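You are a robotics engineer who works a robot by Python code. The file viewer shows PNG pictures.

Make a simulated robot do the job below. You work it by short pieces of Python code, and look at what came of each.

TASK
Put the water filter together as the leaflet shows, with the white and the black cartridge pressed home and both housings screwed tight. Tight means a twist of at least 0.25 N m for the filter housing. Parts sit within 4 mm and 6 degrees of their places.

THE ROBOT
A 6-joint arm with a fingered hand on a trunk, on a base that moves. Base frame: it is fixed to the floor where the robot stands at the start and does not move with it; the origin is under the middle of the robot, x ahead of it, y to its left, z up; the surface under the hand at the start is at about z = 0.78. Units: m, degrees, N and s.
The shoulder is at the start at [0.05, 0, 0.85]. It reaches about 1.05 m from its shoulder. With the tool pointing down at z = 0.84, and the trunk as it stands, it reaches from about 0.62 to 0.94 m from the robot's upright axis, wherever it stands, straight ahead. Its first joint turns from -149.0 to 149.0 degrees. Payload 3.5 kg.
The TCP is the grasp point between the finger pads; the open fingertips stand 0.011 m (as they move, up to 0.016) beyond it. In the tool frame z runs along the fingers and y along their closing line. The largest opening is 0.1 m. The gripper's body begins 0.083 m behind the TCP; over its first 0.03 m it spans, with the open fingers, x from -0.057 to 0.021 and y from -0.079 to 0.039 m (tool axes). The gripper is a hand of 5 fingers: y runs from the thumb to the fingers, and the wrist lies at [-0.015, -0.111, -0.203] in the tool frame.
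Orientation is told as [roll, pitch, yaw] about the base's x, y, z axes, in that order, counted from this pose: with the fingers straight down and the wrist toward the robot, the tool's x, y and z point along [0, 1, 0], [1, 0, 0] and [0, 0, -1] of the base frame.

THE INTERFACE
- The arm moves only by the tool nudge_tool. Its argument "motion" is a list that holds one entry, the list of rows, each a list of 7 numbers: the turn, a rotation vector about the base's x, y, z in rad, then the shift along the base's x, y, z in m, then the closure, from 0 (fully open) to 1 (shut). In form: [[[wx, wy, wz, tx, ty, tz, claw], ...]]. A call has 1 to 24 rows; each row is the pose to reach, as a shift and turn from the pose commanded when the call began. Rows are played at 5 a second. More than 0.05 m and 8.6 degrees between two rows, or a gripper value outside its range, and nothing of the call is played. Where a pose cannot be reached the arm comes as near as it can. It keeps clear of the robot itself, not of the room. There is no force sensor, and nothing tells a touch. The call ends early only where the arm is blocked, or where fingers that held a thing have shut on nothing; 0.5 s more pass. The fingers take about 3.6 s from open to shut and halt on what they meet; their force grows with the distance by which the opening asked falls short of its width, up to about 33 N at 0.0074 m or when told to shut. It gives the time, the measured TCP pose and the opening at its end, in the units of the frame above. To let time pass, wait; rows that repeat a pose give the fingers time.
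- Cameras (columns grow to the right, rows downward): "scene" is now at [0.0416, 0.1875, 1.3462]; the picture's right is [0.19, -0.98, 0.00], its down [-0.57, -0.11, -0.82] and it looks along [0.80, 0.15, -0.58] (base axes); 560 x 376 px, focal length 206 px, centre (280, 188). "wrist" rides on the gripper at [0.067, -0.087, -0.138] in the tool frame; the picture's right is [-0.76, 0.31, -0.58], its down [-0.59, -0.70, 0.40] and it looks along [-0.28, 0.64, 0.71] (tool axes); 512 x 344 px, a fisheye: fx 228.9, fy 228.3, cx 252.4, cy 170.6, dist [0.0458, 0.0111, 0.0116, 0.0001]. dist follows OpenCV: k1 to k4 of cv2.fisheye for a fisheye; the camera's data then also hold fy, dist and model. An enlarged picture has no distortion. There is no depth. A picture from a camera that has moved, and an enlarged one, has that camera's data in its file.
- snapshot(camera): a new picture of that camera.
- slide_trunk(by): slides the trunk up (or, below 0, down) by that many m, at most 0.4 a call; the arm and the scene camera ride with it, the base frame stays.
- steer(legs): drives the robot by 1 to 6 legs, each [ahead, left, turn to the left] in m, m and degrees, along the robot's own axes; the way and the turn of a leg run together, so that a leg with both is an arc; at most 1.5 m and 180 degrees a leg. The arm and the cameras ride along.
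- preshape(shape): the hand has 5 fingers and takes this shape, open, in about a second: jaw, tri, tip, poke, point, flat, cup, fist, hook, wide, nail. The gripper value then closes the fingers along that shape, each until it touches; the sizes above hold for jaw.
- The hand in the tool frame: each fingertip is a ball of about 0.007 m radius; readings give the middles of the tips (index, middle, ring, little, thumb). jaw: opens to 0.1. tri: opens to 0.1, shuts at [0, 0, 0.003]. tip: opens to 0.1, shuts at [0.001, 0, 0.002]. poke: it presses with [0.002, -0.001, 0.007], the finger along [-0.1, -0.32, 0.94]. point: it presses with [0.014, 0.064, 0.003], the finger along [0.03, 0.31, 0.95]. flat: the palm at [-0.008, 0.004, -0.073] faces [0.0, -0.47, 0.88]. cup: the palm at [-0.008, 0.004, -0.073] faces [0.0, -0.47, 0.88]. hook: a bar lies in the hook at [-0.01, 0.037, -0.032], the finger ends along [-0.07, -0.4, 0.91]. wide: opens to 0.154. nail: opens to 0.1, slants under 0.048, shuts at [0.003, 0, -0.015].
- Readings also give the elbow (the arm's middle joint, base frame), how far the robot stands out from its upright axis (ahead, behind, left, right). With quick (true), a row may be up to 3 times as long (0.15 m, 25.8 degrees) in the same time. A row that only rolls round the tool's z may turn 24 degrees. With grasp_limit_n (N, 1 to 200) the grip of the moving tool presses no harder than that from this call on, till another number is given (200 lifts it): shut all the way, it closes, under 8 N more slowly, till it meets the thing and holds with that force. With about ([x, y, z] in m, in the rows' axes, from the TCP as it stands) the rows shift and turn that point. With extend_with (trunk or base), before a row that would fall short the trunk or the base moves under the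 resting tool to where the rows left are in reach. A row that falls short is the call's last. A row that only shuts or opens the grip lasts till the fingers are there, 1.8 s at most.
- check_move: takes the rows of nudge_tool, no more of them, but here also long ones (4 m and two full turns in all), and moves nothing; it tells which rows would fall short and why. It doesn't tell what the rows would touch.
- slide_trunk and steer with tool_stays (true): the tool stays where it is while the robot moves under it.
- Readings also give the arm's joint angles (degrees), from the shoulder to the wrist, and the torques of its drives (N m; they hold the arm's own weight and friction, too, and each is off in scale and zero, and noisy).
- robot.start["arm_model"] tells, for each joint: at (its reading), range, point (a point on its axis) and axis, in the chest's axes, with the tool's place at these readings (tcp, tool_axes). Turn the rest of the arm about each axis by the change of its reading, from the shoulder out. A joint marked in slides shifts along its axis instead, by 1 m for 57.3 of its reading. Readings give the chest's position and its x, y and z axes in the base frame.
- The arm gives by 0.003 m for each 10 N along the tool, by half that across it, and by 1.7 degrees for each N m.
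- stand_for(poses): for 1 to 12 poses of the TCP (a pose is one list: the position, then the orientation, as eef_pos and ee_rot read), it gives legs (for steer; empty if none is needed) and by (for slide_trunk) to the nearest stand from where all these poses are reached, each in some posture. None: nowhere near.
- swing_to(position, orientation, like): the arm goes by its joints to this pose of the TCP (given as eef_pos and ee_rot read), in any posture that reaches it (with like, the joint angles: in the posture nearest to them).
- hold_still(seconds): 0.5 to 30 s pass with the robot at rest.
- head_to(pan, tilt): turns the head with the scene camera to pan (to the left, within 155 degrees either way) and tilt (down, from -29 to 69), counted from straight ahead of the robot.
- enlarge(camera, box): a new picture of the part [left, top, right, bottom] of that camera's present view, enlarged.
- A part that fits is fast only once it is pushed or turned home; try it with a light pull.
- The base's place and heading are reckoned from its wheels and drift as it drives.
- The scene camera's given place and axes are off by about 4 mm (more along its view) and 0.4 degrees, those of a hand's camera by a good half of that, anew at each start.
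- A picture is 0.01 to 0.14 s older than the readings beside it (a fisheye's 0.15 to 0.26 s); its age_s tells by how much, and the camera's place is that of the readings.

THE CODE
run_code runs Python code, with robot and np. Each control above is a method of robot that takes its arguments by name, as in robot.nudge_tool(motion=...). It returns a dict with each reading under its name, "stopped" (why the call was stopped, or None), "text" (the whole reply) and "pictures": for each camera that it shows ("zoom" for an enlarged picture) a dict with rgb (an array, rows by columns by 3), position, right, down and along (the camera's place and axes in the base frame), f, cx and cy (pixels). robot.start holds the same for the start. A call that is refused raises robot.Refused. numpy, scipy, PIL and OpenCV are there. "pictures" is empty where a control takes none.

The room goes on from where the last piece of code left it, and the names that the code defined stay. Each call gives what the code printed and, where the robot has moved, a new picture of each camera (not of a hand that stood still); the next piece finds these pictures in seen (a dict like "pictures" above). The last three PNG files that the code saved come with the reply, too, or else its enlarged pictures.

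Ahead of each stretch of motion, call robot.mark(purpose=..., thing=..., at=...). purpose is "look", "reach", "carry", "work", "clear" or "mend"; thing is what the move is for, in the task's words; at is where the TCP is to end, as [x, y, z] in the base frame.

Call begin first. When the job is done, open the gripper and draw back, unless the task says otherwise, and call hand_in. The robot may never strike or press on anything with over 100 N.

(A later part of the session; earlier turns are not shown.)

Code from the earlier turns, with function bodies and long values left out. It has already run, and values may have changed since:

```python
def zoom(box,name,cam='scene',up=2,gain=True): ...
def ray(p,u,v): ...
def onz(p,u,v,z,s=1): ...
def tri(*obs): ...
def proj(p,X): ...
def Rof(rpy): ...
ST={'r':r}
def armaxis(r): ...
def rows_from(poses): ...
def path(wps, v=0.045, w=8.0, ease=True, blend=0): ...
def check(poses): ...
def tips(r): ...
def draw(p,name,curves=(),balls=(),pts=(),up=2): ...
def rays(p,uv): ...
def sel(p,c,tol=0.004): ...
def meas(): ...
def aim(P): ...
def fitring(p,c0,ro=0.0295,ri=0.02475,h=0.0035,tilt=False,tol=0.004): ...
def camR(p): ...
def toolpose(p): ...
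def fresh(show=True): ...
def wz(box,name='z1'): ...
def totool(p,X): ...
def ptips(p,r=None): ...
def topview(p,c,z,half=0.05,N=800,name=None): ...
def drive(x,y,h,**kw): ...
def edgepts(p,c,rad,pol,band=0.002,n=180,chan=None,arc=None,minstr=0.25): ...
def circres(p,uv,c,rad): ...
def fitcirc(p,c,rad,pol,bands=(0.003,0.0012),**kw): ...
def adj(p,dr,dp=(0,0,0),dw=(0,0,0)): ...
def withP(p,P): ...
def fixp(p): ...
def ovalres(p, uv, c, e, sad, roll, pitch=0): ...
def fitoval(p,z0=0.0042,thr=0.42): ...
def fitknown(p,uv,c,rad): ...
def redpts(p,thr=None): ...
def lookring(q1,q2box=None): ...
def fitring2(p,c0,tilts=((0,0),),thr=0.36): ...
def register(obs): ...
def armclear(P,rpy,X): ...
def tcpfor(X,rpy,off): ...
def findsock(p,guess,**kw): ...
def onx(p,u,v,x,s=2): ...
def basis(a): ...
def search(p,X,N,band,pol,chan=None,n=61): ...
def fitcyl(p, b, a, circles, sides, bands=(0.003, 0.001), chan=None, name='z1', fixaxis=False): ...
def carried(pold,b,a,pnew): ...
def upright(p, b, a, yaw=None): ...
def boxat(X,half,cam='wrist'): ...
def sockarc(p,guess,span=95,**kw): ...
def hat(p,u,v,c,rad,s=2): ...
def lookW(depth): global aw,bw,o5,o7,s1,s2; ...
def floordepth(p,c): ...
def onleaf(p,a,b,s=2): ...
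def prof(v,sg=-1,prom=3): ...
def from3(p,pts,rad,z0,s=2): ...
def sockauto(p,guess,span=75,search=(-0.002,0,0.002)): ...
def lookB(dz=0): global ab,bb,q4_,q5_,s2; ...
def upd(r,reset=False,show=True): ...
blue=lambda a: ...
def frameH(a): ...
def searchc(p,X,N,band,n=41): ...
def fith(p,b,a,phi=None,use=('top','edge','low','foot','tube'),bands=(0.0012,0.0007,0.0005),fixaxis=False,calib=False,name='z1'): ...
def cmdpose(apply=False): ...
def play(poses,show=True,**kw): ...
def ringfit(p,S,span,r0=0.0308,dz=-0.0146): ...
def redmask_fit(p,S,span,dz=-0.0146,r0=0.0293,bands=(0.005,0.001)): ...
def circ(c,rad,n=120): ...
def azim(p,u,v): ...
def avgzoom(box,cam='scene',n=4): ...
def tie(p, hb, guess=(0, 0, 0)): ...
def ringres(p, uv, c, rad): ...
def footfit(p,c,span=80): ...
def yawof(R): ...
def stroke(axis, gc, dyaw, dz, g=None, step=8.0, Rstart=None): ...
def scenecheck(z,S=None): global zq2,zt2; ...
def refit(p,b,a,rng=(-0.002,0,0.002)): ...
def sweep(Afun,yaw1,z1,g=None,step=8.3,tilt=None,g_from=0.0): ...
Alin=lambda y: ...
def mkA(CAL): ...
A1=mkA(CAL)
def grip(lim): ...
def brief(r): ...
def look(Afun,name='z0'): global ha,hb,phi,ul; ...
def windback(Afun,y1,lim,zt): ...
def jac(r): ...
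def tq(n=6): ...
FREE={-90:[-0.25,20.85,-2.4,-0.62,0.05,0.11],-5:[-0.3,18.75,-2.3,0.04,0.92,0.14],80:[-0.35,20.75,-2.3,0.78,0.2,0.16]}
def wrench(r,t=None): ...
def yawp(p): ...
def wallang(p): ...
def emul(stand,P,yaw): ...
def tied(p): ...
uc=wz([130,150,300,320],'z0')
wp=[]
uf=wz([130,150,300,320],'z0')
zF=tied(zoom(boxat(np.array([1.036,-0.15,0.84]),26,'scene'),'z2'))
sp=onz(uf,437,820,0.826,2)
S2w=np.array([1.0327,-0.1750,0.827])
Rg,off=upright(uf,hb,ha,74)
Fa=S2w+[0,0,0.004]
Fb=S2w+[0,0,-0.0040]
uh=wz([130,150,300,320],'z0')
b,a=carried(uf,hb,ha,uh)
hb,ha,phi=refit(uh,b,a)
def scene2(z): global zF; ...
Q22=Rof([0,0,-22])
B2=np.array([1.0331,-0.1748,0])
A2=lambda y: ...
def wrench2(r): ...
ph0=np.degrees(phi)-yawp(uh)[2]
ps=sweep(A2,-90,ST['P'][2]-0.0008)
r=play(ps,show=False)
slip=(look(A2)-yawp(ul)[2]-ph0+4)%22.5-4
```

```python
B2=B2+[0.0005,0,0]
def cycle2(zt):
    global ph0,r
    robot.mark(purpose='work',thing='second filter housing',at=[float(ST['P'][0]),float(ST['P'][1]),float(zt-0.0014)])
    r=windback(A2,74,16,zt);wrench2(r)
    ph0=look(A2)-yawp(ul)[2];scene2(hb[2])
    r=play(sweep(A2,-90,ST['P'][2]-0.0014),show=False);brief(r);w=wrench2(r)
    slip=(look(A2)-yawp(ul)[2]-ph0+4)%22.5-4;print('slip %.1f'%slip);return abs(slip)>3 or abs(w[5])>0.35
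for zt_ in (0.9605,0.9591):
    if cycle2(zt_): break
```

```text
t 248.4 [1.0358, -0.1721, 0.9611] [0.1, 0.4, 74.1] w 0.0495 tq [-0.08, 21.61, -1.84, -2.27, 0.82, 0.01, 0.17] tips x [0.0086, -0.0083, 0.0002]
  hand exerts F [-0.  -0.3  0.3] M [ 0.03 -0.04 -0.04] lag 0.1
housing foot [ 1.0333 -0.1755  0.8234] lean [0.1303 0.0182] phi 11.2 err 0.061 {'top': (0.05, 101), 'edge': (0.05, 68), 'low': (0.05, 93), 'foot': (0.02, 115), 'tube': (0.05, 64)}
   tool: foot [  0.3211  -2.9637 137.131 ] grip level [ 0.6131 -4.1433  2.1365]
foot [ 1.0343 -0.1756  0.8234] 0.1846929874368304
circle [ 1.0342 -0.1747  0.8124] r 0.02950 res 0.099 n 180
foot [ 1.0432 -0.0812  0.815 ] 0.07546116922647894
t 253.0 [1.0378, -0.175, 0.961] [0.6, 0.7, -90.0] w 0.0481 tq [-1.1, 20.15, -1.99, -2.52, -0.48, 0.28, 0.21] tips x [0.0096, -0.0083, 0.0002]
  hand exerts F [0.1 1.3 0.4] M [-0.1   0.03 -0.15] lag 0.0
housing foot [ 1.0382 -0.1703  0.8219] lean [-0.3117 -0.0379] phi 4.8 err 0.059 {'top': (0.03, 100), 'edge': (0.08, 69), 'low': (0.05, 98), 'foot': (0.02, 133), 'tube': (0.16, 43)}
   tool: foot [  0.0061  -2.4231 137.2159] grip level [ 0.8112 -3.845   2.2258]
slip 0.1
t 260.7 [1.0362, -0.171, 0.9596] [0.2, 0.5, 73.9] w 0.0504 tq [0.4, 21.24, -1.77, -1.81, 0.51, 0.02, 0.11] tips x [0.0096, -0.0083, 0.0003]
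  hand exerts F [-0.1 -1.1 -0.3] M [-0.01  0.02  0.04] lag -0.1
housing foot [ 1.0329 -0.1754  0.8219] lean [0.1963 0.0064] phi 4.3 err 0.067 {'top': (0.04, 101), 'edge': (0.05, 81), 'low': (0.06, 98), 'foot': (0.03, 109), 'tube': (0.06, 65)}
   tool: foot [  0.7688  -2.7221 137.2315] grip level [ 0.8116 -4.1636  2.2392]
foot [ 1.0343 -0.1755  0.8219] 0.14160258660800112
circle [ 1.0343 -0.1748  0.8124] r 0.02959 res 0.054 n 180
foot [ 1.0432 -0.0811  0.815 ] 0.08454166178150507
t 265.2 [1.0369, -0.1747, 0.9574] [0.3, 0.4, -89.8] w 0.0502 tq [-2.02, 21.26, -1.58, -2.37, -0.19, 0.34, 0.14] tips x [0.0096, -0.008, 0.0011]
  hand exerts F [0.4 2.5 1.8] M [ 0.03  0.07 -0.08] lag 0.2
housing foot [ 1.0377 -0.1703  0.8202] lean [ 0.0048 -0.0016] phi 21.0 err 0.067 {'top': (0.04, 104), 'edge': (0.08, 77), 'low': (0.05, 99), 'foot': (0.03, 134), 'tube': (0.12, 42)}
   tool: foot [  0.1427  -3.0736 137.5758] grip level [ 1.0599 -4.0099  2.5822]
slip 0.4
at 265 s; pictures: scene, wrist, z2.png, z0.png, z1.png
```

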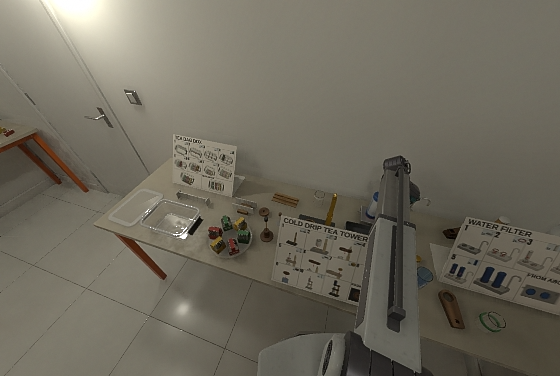

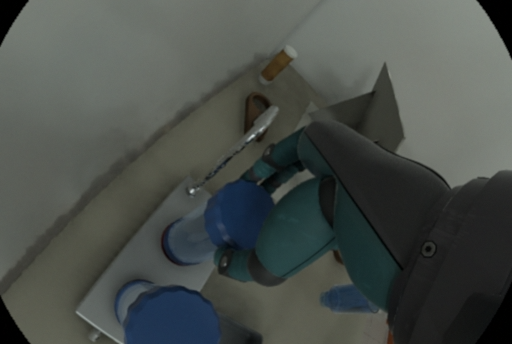

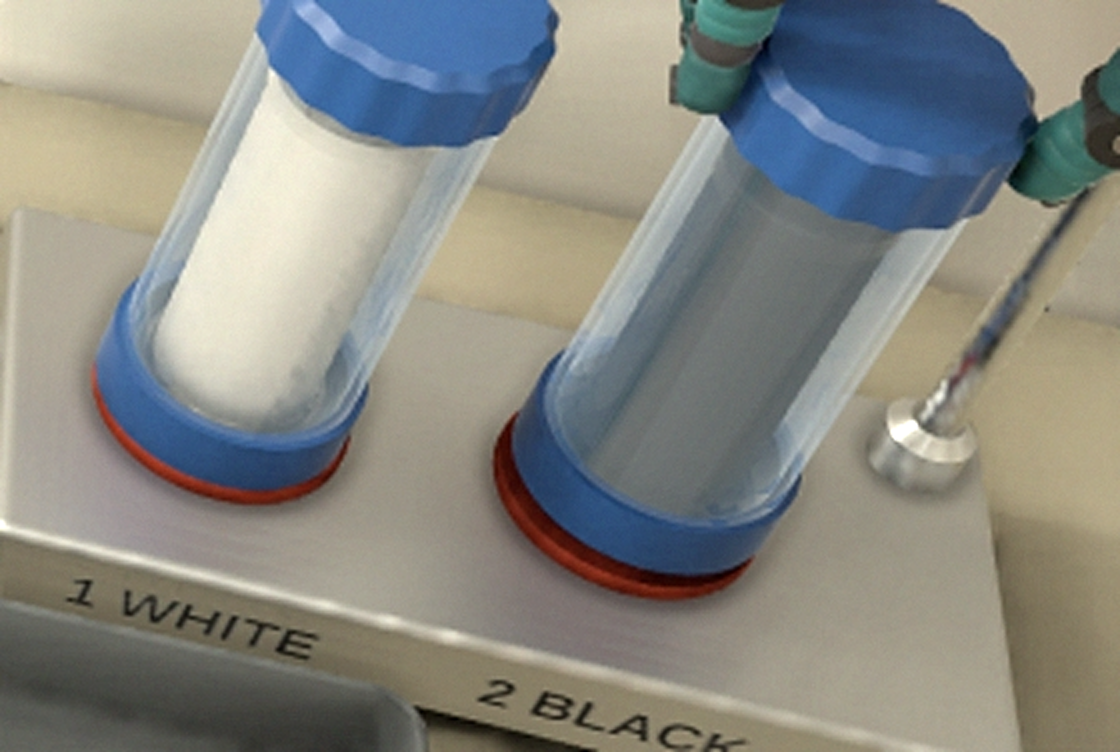

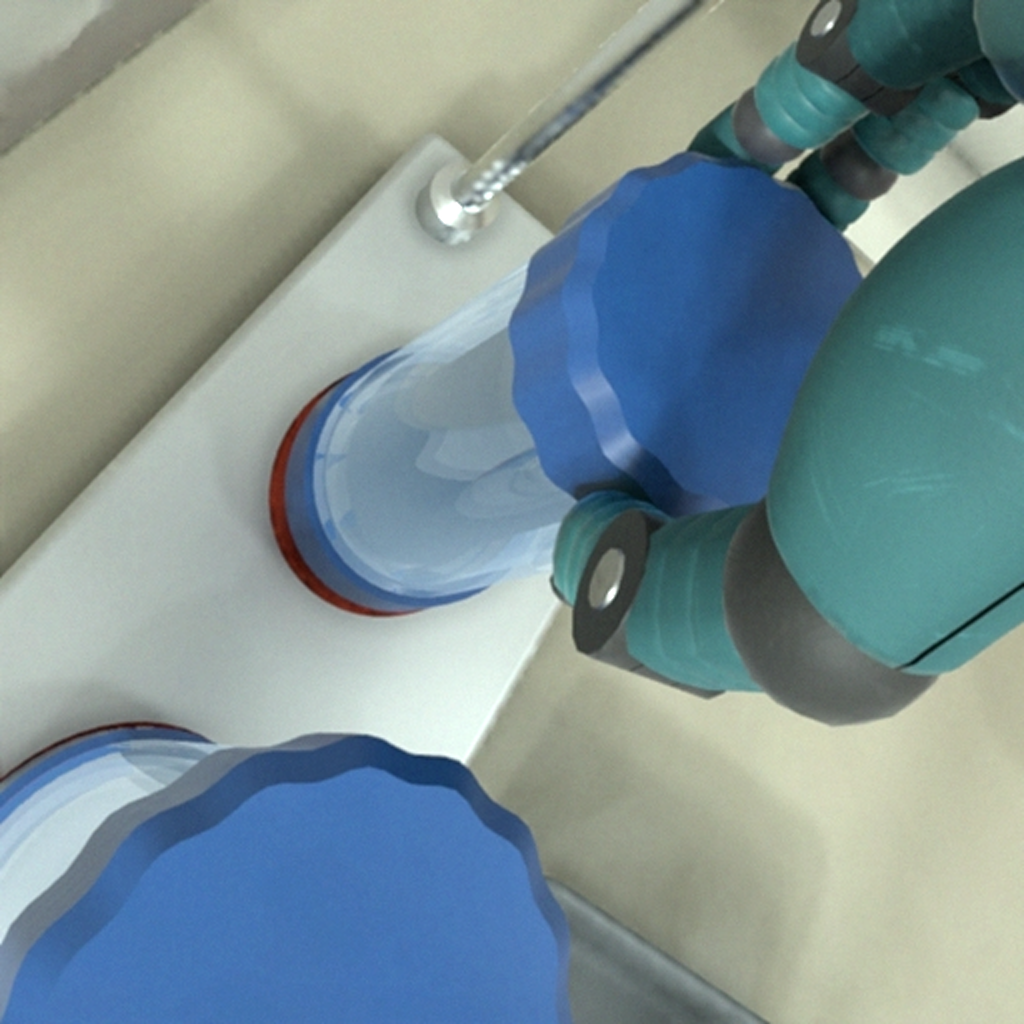

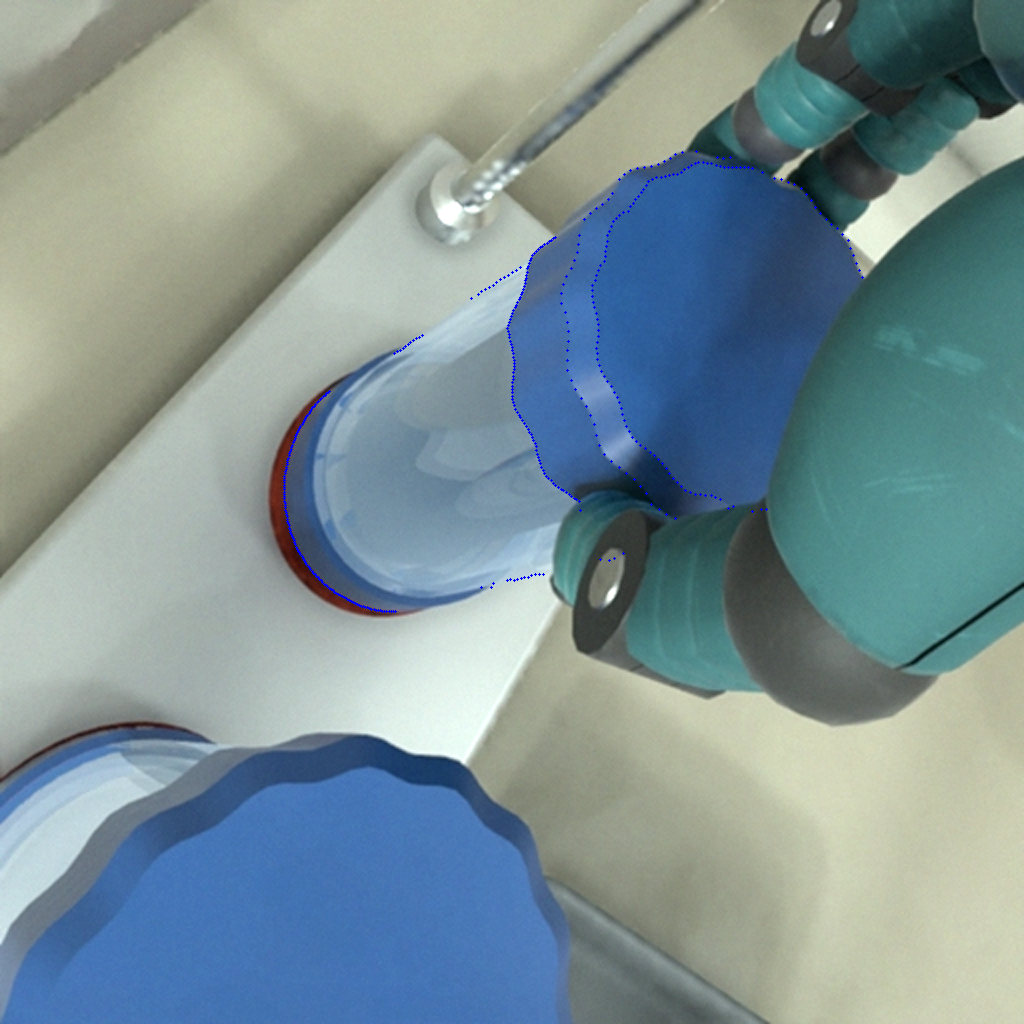

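```python
for zt_ in (0.9577,0.9563,0.9549):
    if cycle2(zt_): break
```

```text
t 272.7 [1.0344, -0.1708, 0.9581] [0.2, 0.6, 74.0] w 0.0489 tq [-0.24, 21.3, -2.08, -2.06, 0.67, 0.06, 0.15] tips x [0.0096, -0.009, -0.0003]
  hand exerts F [ 0.2 -0.3 -0.3] M [-0.05  0.01 -0.01] lag 0.0
housing foot [ 1.0332 -0.1763  0.8208] lean [0.1313 0.0325] phi 21.2 err 0.074 {'top': (0.04, 99), 'edge': (0.08, 75), 'low': (0.05, 97), 'foot': (0.04, 104), 'tube': (0.07, 61)}
   tool: foot [ -0.1937  -3.2705 136.9468] grip level [ 0.5034 -4.8679  1.958 ]
foot [ 1.034  -0.1754  0.8208] 0.14322824010791144
circle [ 1.0342 -0.1748  0.8124] r 0.02960 res 0.084 n 180
foot [ 1.0431 -0.0812  0.815 ] 0.09775117858626219
t 277.3 [1.0374, -0.1756, 0.957] [0.2, 0.6, -90.0] w 0.0487 tq [-2.18, 20.28, -1.8, -3.91, -0.22, 0.24, 0.15] tips x [0.0096, -0.0089, -0.0003]
  hand exerts F [-0.7  2.9  0.8] M [-0.12 -0.06 -0.07] lag 0.0
housing foot [ 1.0369 -0.1697  0.8191] lean [0.2651 0.0149] phi 14.1 err 0.060 {'top': (0.04, 99), 'edge': (0.08, 74), 'low': (0.04, 98), 'foot': (0.02, 134), 'tube': (0.12, 47)}
   tool: foot [ -0.4311  -2.8902 137.1988] grip level [ 0.8351 -4.5735  2.2153]
slip -0.6
t 284.8 [1.0356, -0.1722, 0.9566] [0.1, 0.6, 74.1] w 0.0497 tq [0.42, 21.48, -1.98, -2.58, 0.5, -0.12, 0.1] tips x [0.0088, -0.0084, -0.0002]
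  hand exerts F [-0.7 -1.   0.1] M [-0.04 -0.    0.06] lag 0.1
housing foot [ 1.0329 -0.1748  0.8193] lean [ 0.1037 -0.0401] phi 14.1 err 0.073 {'top': (0.05, 103), 'edge': (0.07, 78), 'low': (0.05, 96), 'foot': (0.06, 92), 'tube': (0.05, 64)}
   tool: foot [  1.168   -2.4392 136.9863] grip level [ 1.1965 -3.7404  1.9926]
foot [ 1.0341 -0.1756  0.8193] 0.17388470992002122
circle [ 1.0343 -0.1749  0.8124] r 0.02965 res 0.067 n 180
foot [ 1.0433 -0.0812  0.815 ] 0.0735945104222372
t 289.5 [1.0382, -0.1738, 0.9562] [0.4, 0.6, -90.2] w 0.0488 tq [0.22, 19.3, -1.87, -4.53, -0.49, -0.23, 0.08] tips x [0.0088, -0.0084, 0.0011]
  hand exerts F [-2.2  0.3 -0.3] M [ 0.05  0.02 -0.09] lag -0.2
housing foot [ 1.0382 -0.1705  0.8178] lean [-0.0724 -0.1053] phi 7.3 err 0.062 {'top': (0.04, 101), 'edge': (0.09, 77), 'low': (0.04, 100), 'foot': (0.02, 130), 'tube': (0.11, 49)}
   tool: foot [  0.3025  -2.2703 137.155 ] grip level [ 1.3012 -3.4752  2.1641]
slip -0.0
t 296.8 [1.0353, -0.1714, 0.9555] [0.3, 0.3, 74.0] w 0.05 tq [-0.33, 21.95, -1.87, -2.1, 0.69, 0.11, 0.13] tips x [0.0088, -0.0092, -0.0001]
  hand exerts F [ 0.4 -0.2  0.4] M [-0.11 -0.01 -0.01] lag 0.0
housing foot [ 1.0337 -0.1747  0.8171] lean [ 0.1226 -0.0233] phi 7.2 err 0.073 {'top': (0.03, 104), 'edge': (0.05, 79), 'low': (0.05, 95), 'foot': (0.04, 85), 'tube': (0.05, 66)}
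   tool: foot [ -0.47    -2.3312 137.8498] grip level [ 0.3746 -3.3683  2.8564]
foot [ 1.0346 -0.1757  0.8171] 0.12217752437195667
circle [ 1.0343 -0.1747  0.8124] r 0.02969 res 0.069 n 180
foot [ 1.0431 -0.0811  0.815 ] 0.08639161117456051
t 301.4 [1.038, -0.1745, 0.9546] [0.2, 0.5, -90.0] w 0.0487 tq [-0.61, 18.52, -1.96, -3.13, -0.32, -0.05, 0.11] tips x [0.0088, -0.0091, 0.0006]
  hand exerts F [-0.9  0.9 -1.5] M [-0.04  0.08 -0.13] lag 0.0
housing foot [ 1.0364 -0.1708  0.8156] lean [ 0.3115 -0.033 ] phi 0.6 err 0.067 {'top': (0.05, 102), 'edge': (0.07, 77), 'low': (0.05, 98), 'foot': (0.02, 129), 'tube': (0.17, 48)}
   tool: foot [ -0.6896  -2.0178 137.9039] grip level [ 0.4816 -3.3633  2.9157]
slip -0.1
at 301 s; pictures: scene, wrist, z2.png, z0.png, z1.png
```

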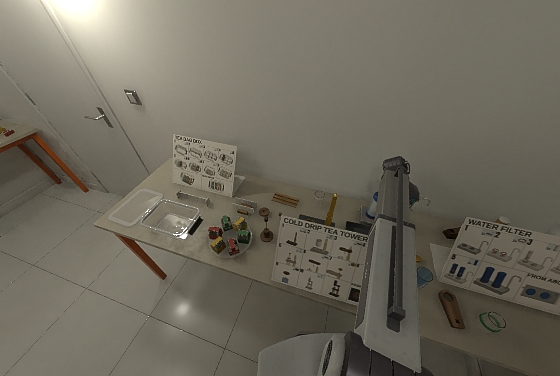

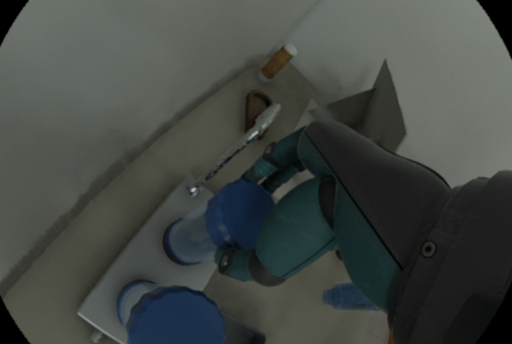

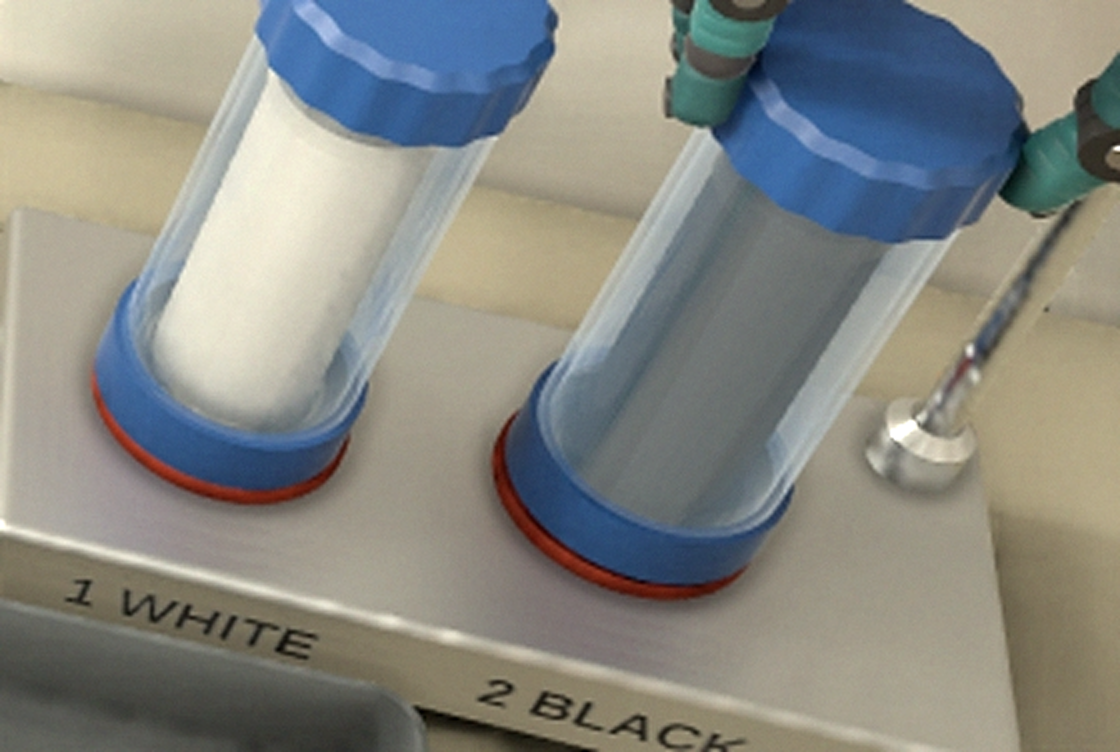

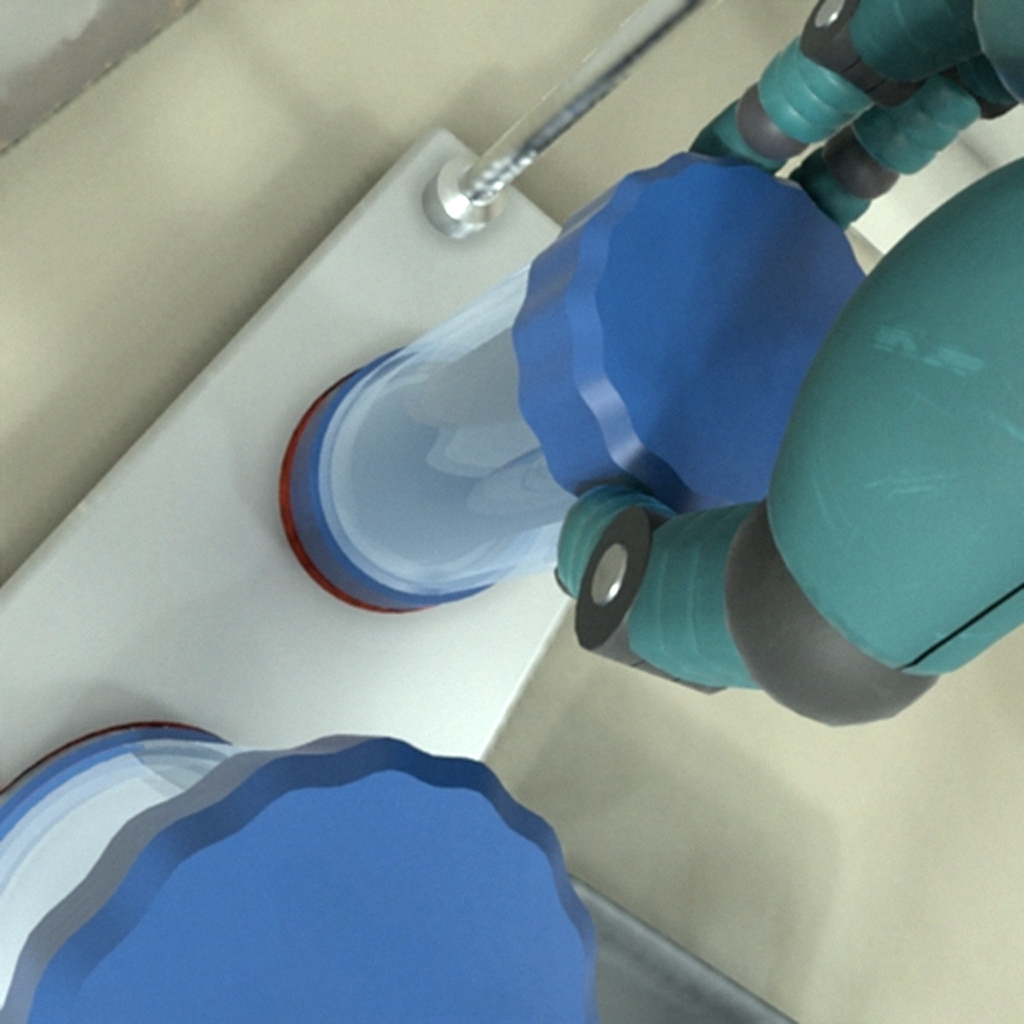

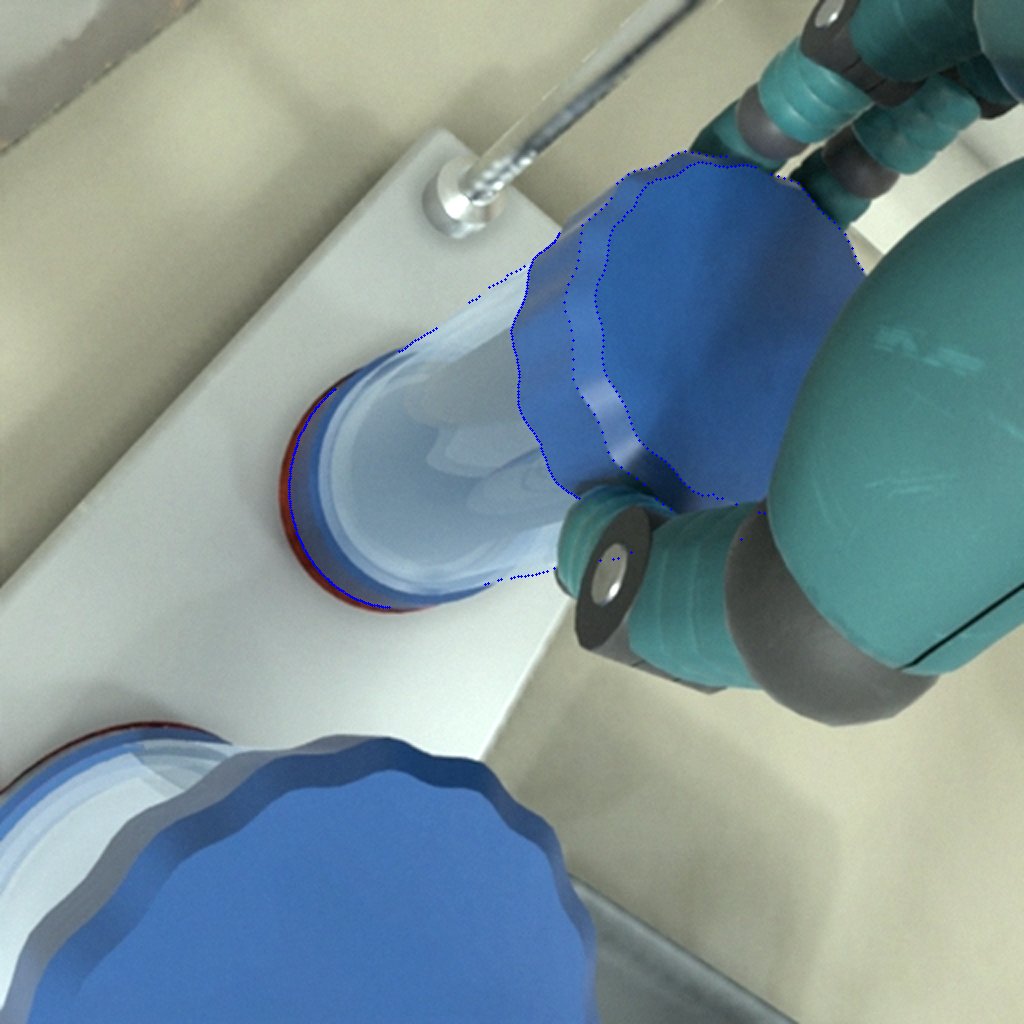

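```python
robot.mark(purpose='work',thing='second filter housing',at=[1.037,-0.173,0.952])
r=windback(A2,74,16,0.9533);wrench2(r)
ph0=look(A2)-yawp(ul)[2];scene2(hb[2])
for y,dz in ((-28,0.0012),(-46,0.0003),(-62,0.0002),(-77,0.0002),(-92,0.0002)):
    r=play(sweep(A2,y,ST['P'][2]-dz),show=False);brief(r);w=wrench2(r)
    slip=(look(A2)-yawp(ul)[2]-ph0+4)%22.5-4;print('yaw',y,'slip mod 22.5: %.1f'%slip)
    if abs(w[5])>0.55 or slip>9: break
```

```text
t 308.9 [1.0368, -0.1718, 0.9538] [0.1, 0.8, 73.7] w 0.0494 tq [0.31, 20.98, -1.9, -3.69, 0.53, -0.22, 0.15] tips x [0.0088, -0.0089, 0.0002]
  hand exerts F [-1.5 -0.4 -0.3] M [-0.04 -0.07  0.  ] lag -0.3
housing foot [ 1.0324 -0.1754  0.8164] lean [ 0.1156 -0.0123] phi 1.5 err 0.079 {'top': (0.04, 102), 'edge': (0.06, 80), 'low': (0.06, 100), 'foot': (0.04, 68), 'tube': (0.05, 64)}
   tool: foot [  1.6352  -2.6204 136.9132] grip level [ 1.5369 -4.4138  1.9252]
foot [ 1.0343 -0.1755  0.8164] 0.10485203728266383
circle [ 1.0341 -0.1748  0.8124] r 0.02963 res 0.100 n 180
foot [ 1.0431 -0.0812  0.815 ] 0.08602716192473818
t 312.0 [1.0377, -0.1743, 0.9534] [0.4, 0.7, -27.9] w 0.0486 tq [-2.42, 18.7, -1.93, -5.21, 0.46, 0.75, 0.32] tips x [0.0088, -0.0082, 0.0008]
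  hand exerts F [-1.2  3.6  0.7] M [-0.16 -0.11 -0.2 ] lag 0.1
housing foot [ 1.0345 -0.1681  0.815 ] lean [-0.0015 -0.332 ] phi 12.6 err 0.063 {'top': (0.02, 100), 'edge': (0.06, 79), 'low': (0.04, 100), 'foot': (0.04, 122), 'tube': (0.11, 64)}
   tool: foot [  1.394   -2.1611 137.1365] grip level [ 1.7505 -3.7826  2.1467]
yaw -28 slip mod 22.5: 0.4
t 313.3 [1.0373, -0.1728, 0.9532] [0.2, 0.4, -45.1] w 0.0486 tq [0.54, 18.59, -1.92, -5.15, -0.14, 0.2, 0.58] tips x [0.0088, -0.009, -0.003]
  hand exerts F [-2.6  0.6  0.5] M [ 0.01 -0.05 -0.62] lag 0.9
housing foot [ 1.0352 -0.1705  0.8148] lean [-0.1602  0.0548] phi 0.7 err 0.072 {'top': (0.03, 103), 'edge': (0.06, 79), 'low': (0.05, 106), 'foot': (0.05, 112), 'tube': (0.12, 60)}
   tool: foot [ -0.4258  -1.8859 137.0516] grip level [ 0.2206 -3.3173  2.0608]
yaw -46 slip mod 22.5: 5.7
at 313 s; pictures: scene, wrist, z2.png, z0.png, z1.png
```

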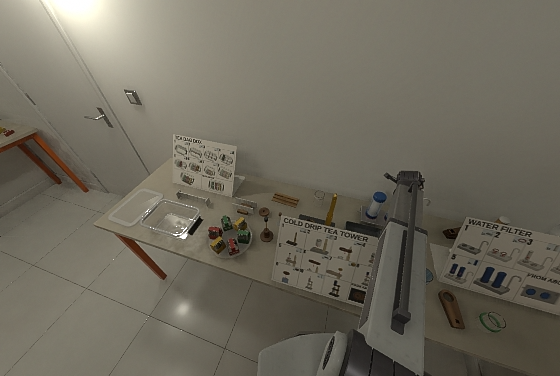

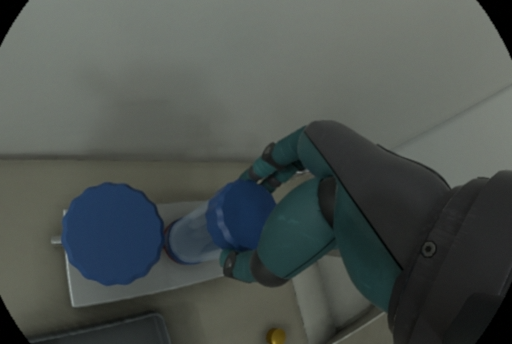

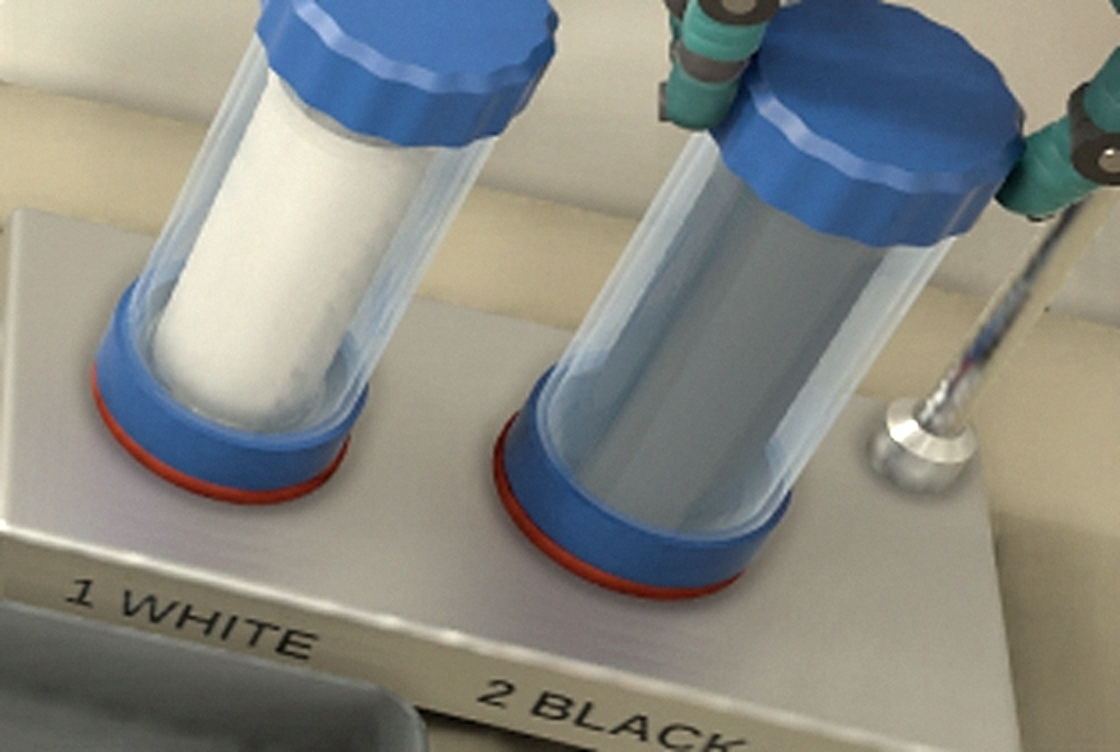

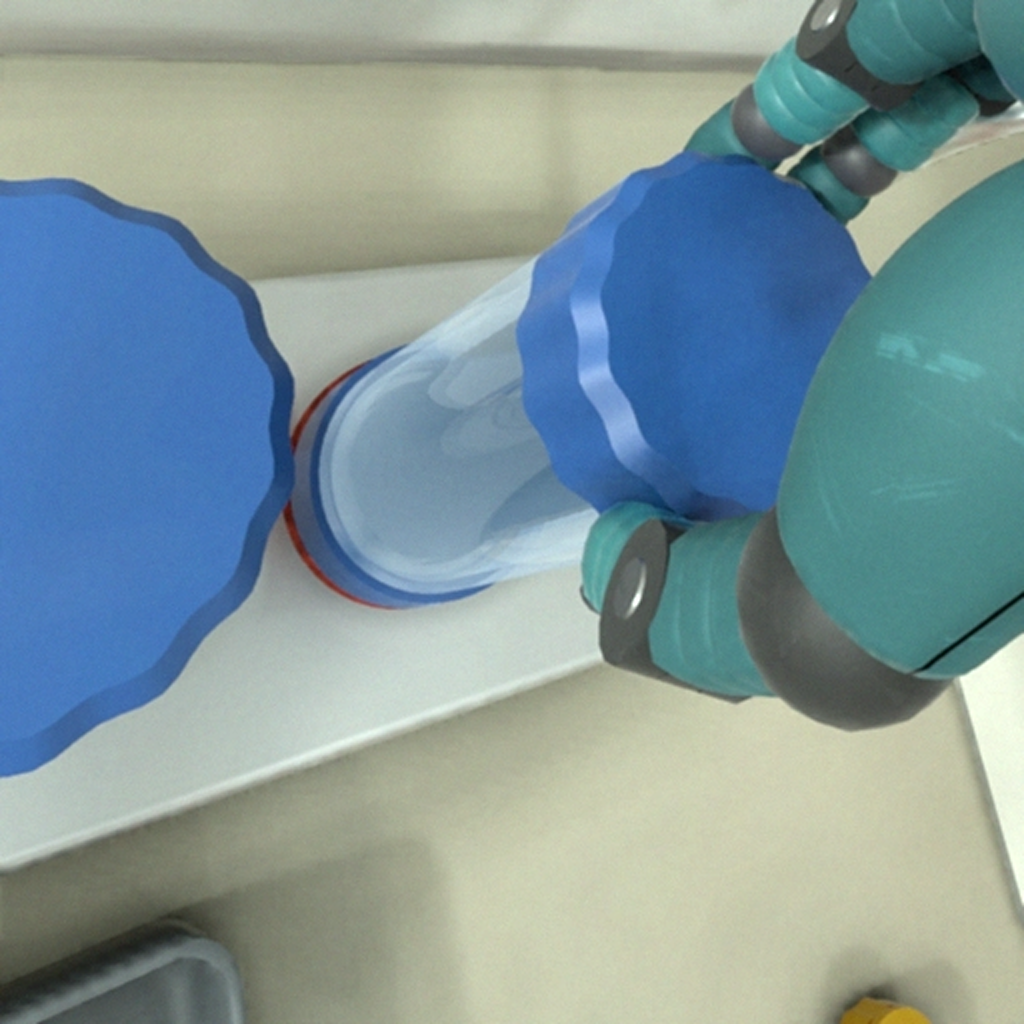

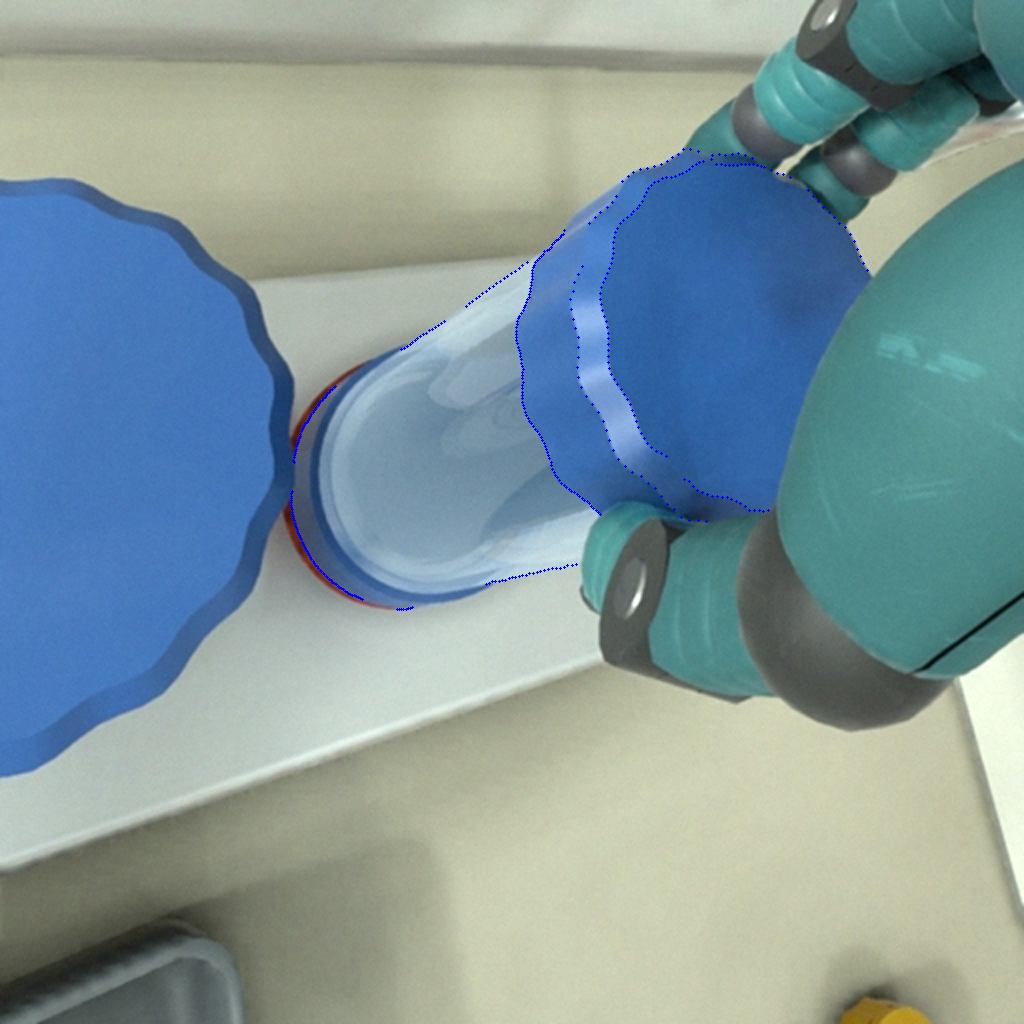

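```python
P=ST['P'].copy();phi2=np.degrees(phi)%22.5
E=[0.965,-0.2,1.08]
robot.mark(purpose='clear',thing='second filter housing',at=E)
ps=[(P,ST['R'],0.29)];g0=ST['g'];ST['g']=0.29
ps+=path([(P+[0,0,0.05],None,0.27),(E,[0,0,0],0.1)],v=0.022);ST['g']=g0
ps.append(ps[-1])
r=play(ps)
uz=wz(boxat(np.array([1.037,-0.125,0.89]),95),'z0')
zF=tied(zoom(boxat(np.array([1.036,-0.15,0.88]),45,'scene'),'z1'))
zL=zoom([90,110,560,376],'z2')
```

```text
stopped None
clock 317.1
eef_pos [0.964, -0.2001, 1.0807]
ee_rot [0.1, -0.4, -0.2]
gripper_width 0.089
fingertips [[0.0095, 0.0506, 0.0021], [-0.0081, 0.0509, 0.0044], [-0.0235, -0.0157, -0.0402], [-0.0329, -0.0158, -0.0491], [0.0004, -0.0521, 0.0019]]
joint angles [42.2, 97.9, 0.0, 7.2, 18.9, -65.6, -31.9]
joint torques [-0.49, 17.33, -2.0, 3.1, 0.44, 0.76, 0.2]
robot x, y, heading [0.2779, 0.0654, 12.9]
chest position [0.2795, 0.0665, 1.2005]
at 317 s; pictures: scene, wrist, z0.png, z1.png, z2.png
```

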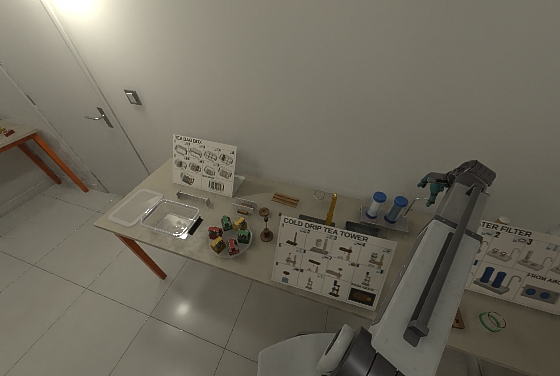

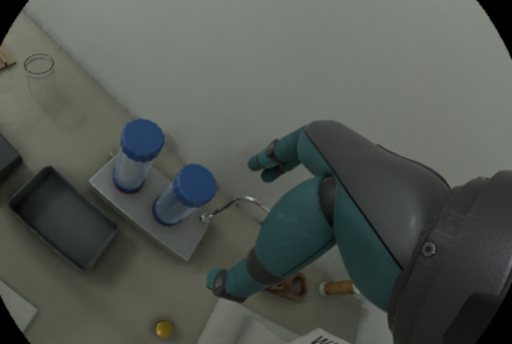

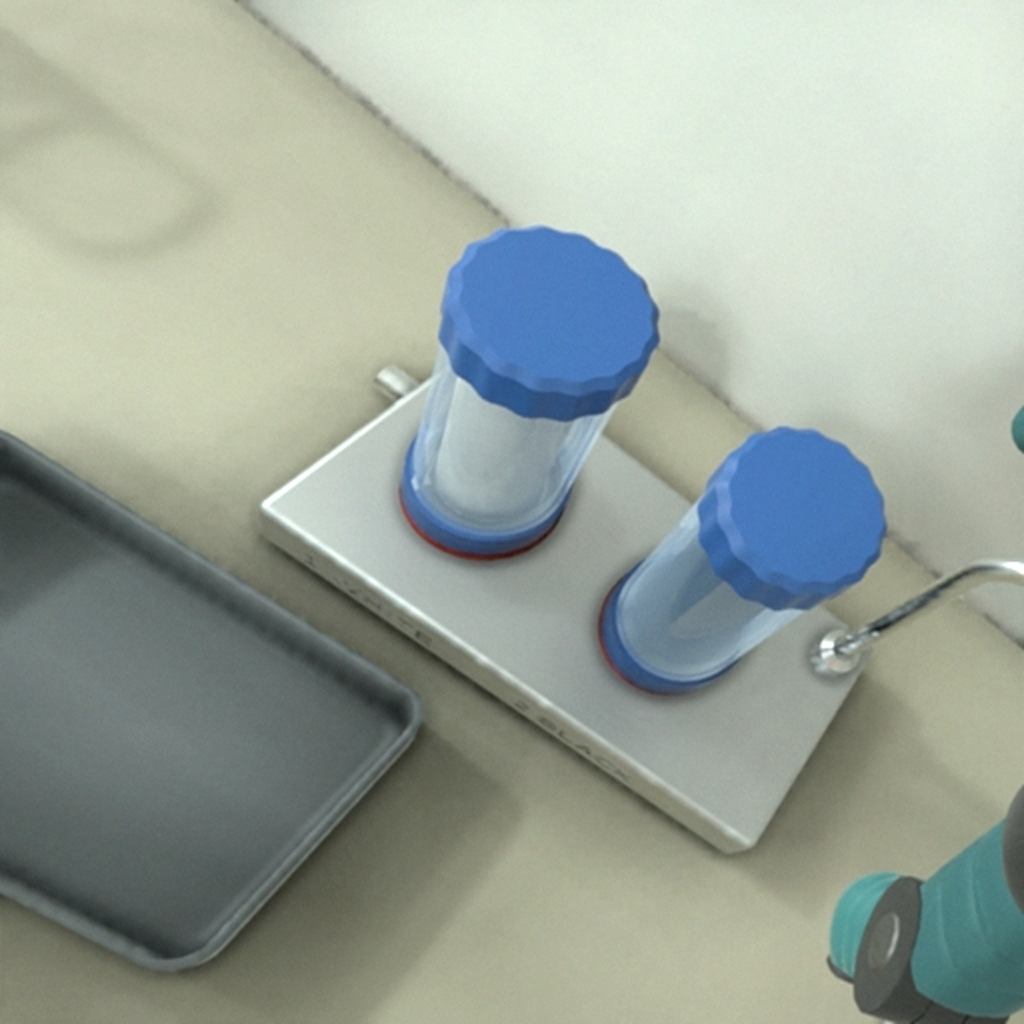

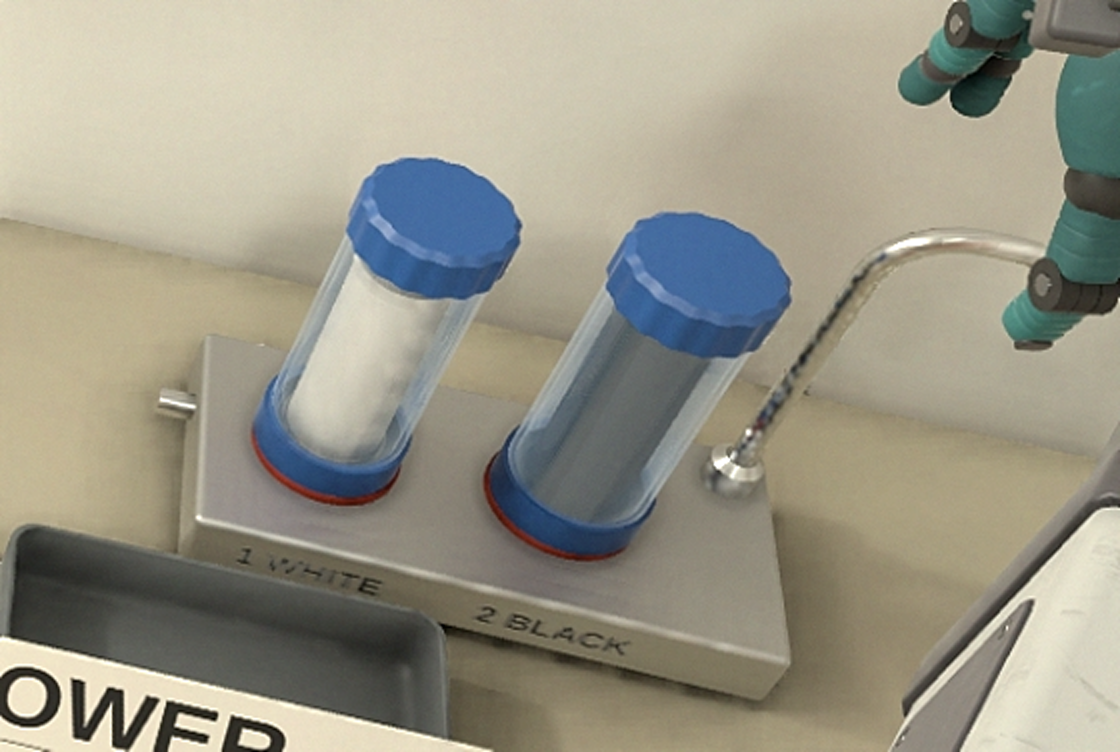

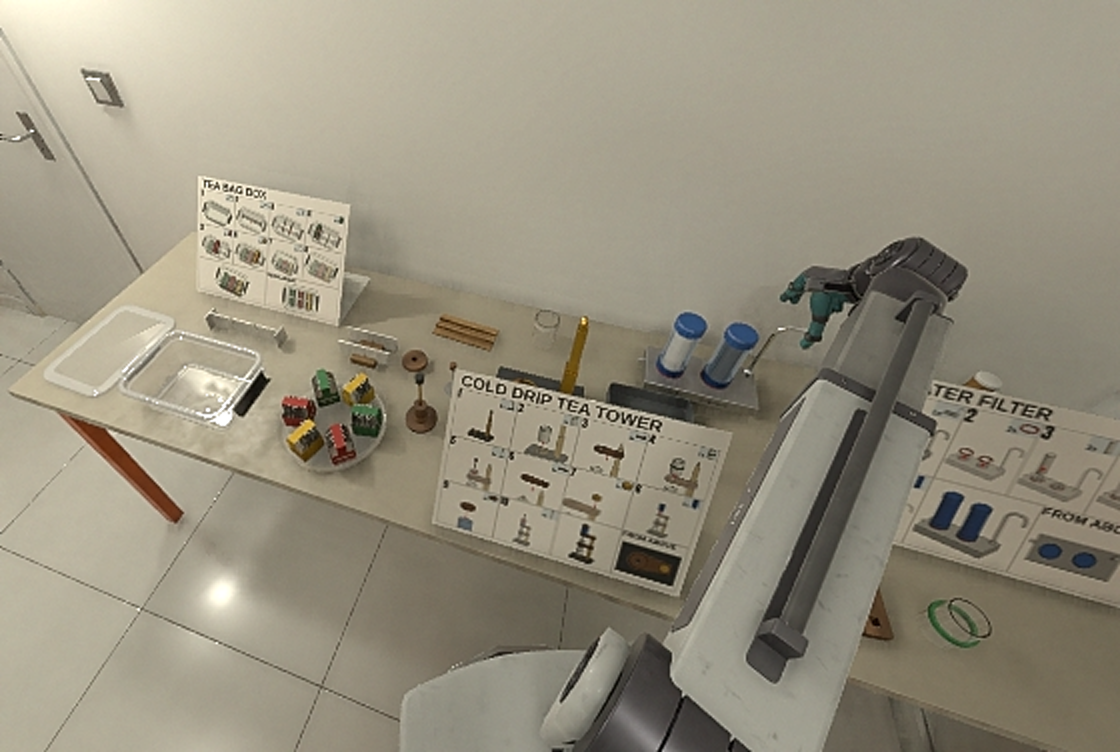

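```python
print('flute phase when tight: first 21.7, second %.1f'%phi2)
for nm,g in (('first',[1.042,-0.077,0.815]),('second',[1.034,-0.171,0.815])):
    p=wz(boxat(np.array(g)+[0,0,0.08],48),'z0');print(nm)
    b,a,f=refit(p,np.array(g),np.array([0,0,1.]),rng=(-0.003,-0.0015,0,0.0015,0.003))
    redmask_fit(p,b+[0,0,0.012],45,bands=(0.002,0.001))
scene2(0.815)
```

```text
flute phase when tight: first 21.7, second 0.7
first
housing foot [ 1.0421 -0.0783  0.8155] lean [0.2622 0.047 ] phi 22.5 err 0.057 {'top': (0.04, 131), 'edge': (0.05, 127), 'low': (0.05, 140), 'foot': (0.03, 133), 'tube': (0.07, 77)}
   tool: foot [121.0564  76.1883 265.0216] grip level [121.5526  77.1656 130.026 ]
circle [ 1.0414 -0.079   0.8129] r 0.02968 res 0.038 n 180
second
housing foot [ 1.0337 -0.172   0.8154] lean [ 0.212  -0.1279] phi 0.7 err 0.057 {'top': (0.03, 138), 'edge': (0.05, 137), 'low': (0.04, 140), 'foot': (0.03, 109), 'tube': (0.08, 78)}
   tool: foot [ 27.2917  67.9976 264.8631] grip level [ 27.3756  68.857  129.8659]
circle [ 1.0345 -0.172   0.8128] r 0.03024 res 0.029 n 177
foot [ 1.0349 -0.1759  0.815 ] 0.11048067431950782
circle [ 1.0345 -0.1749  0.8124] r 0.02987 res 0.099 n 180
foot [ 1.0432 -0.0812  0.815 ] 0.08200819343898678
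at 317 s; pictures: z0.png, z1.png, z2.png
```

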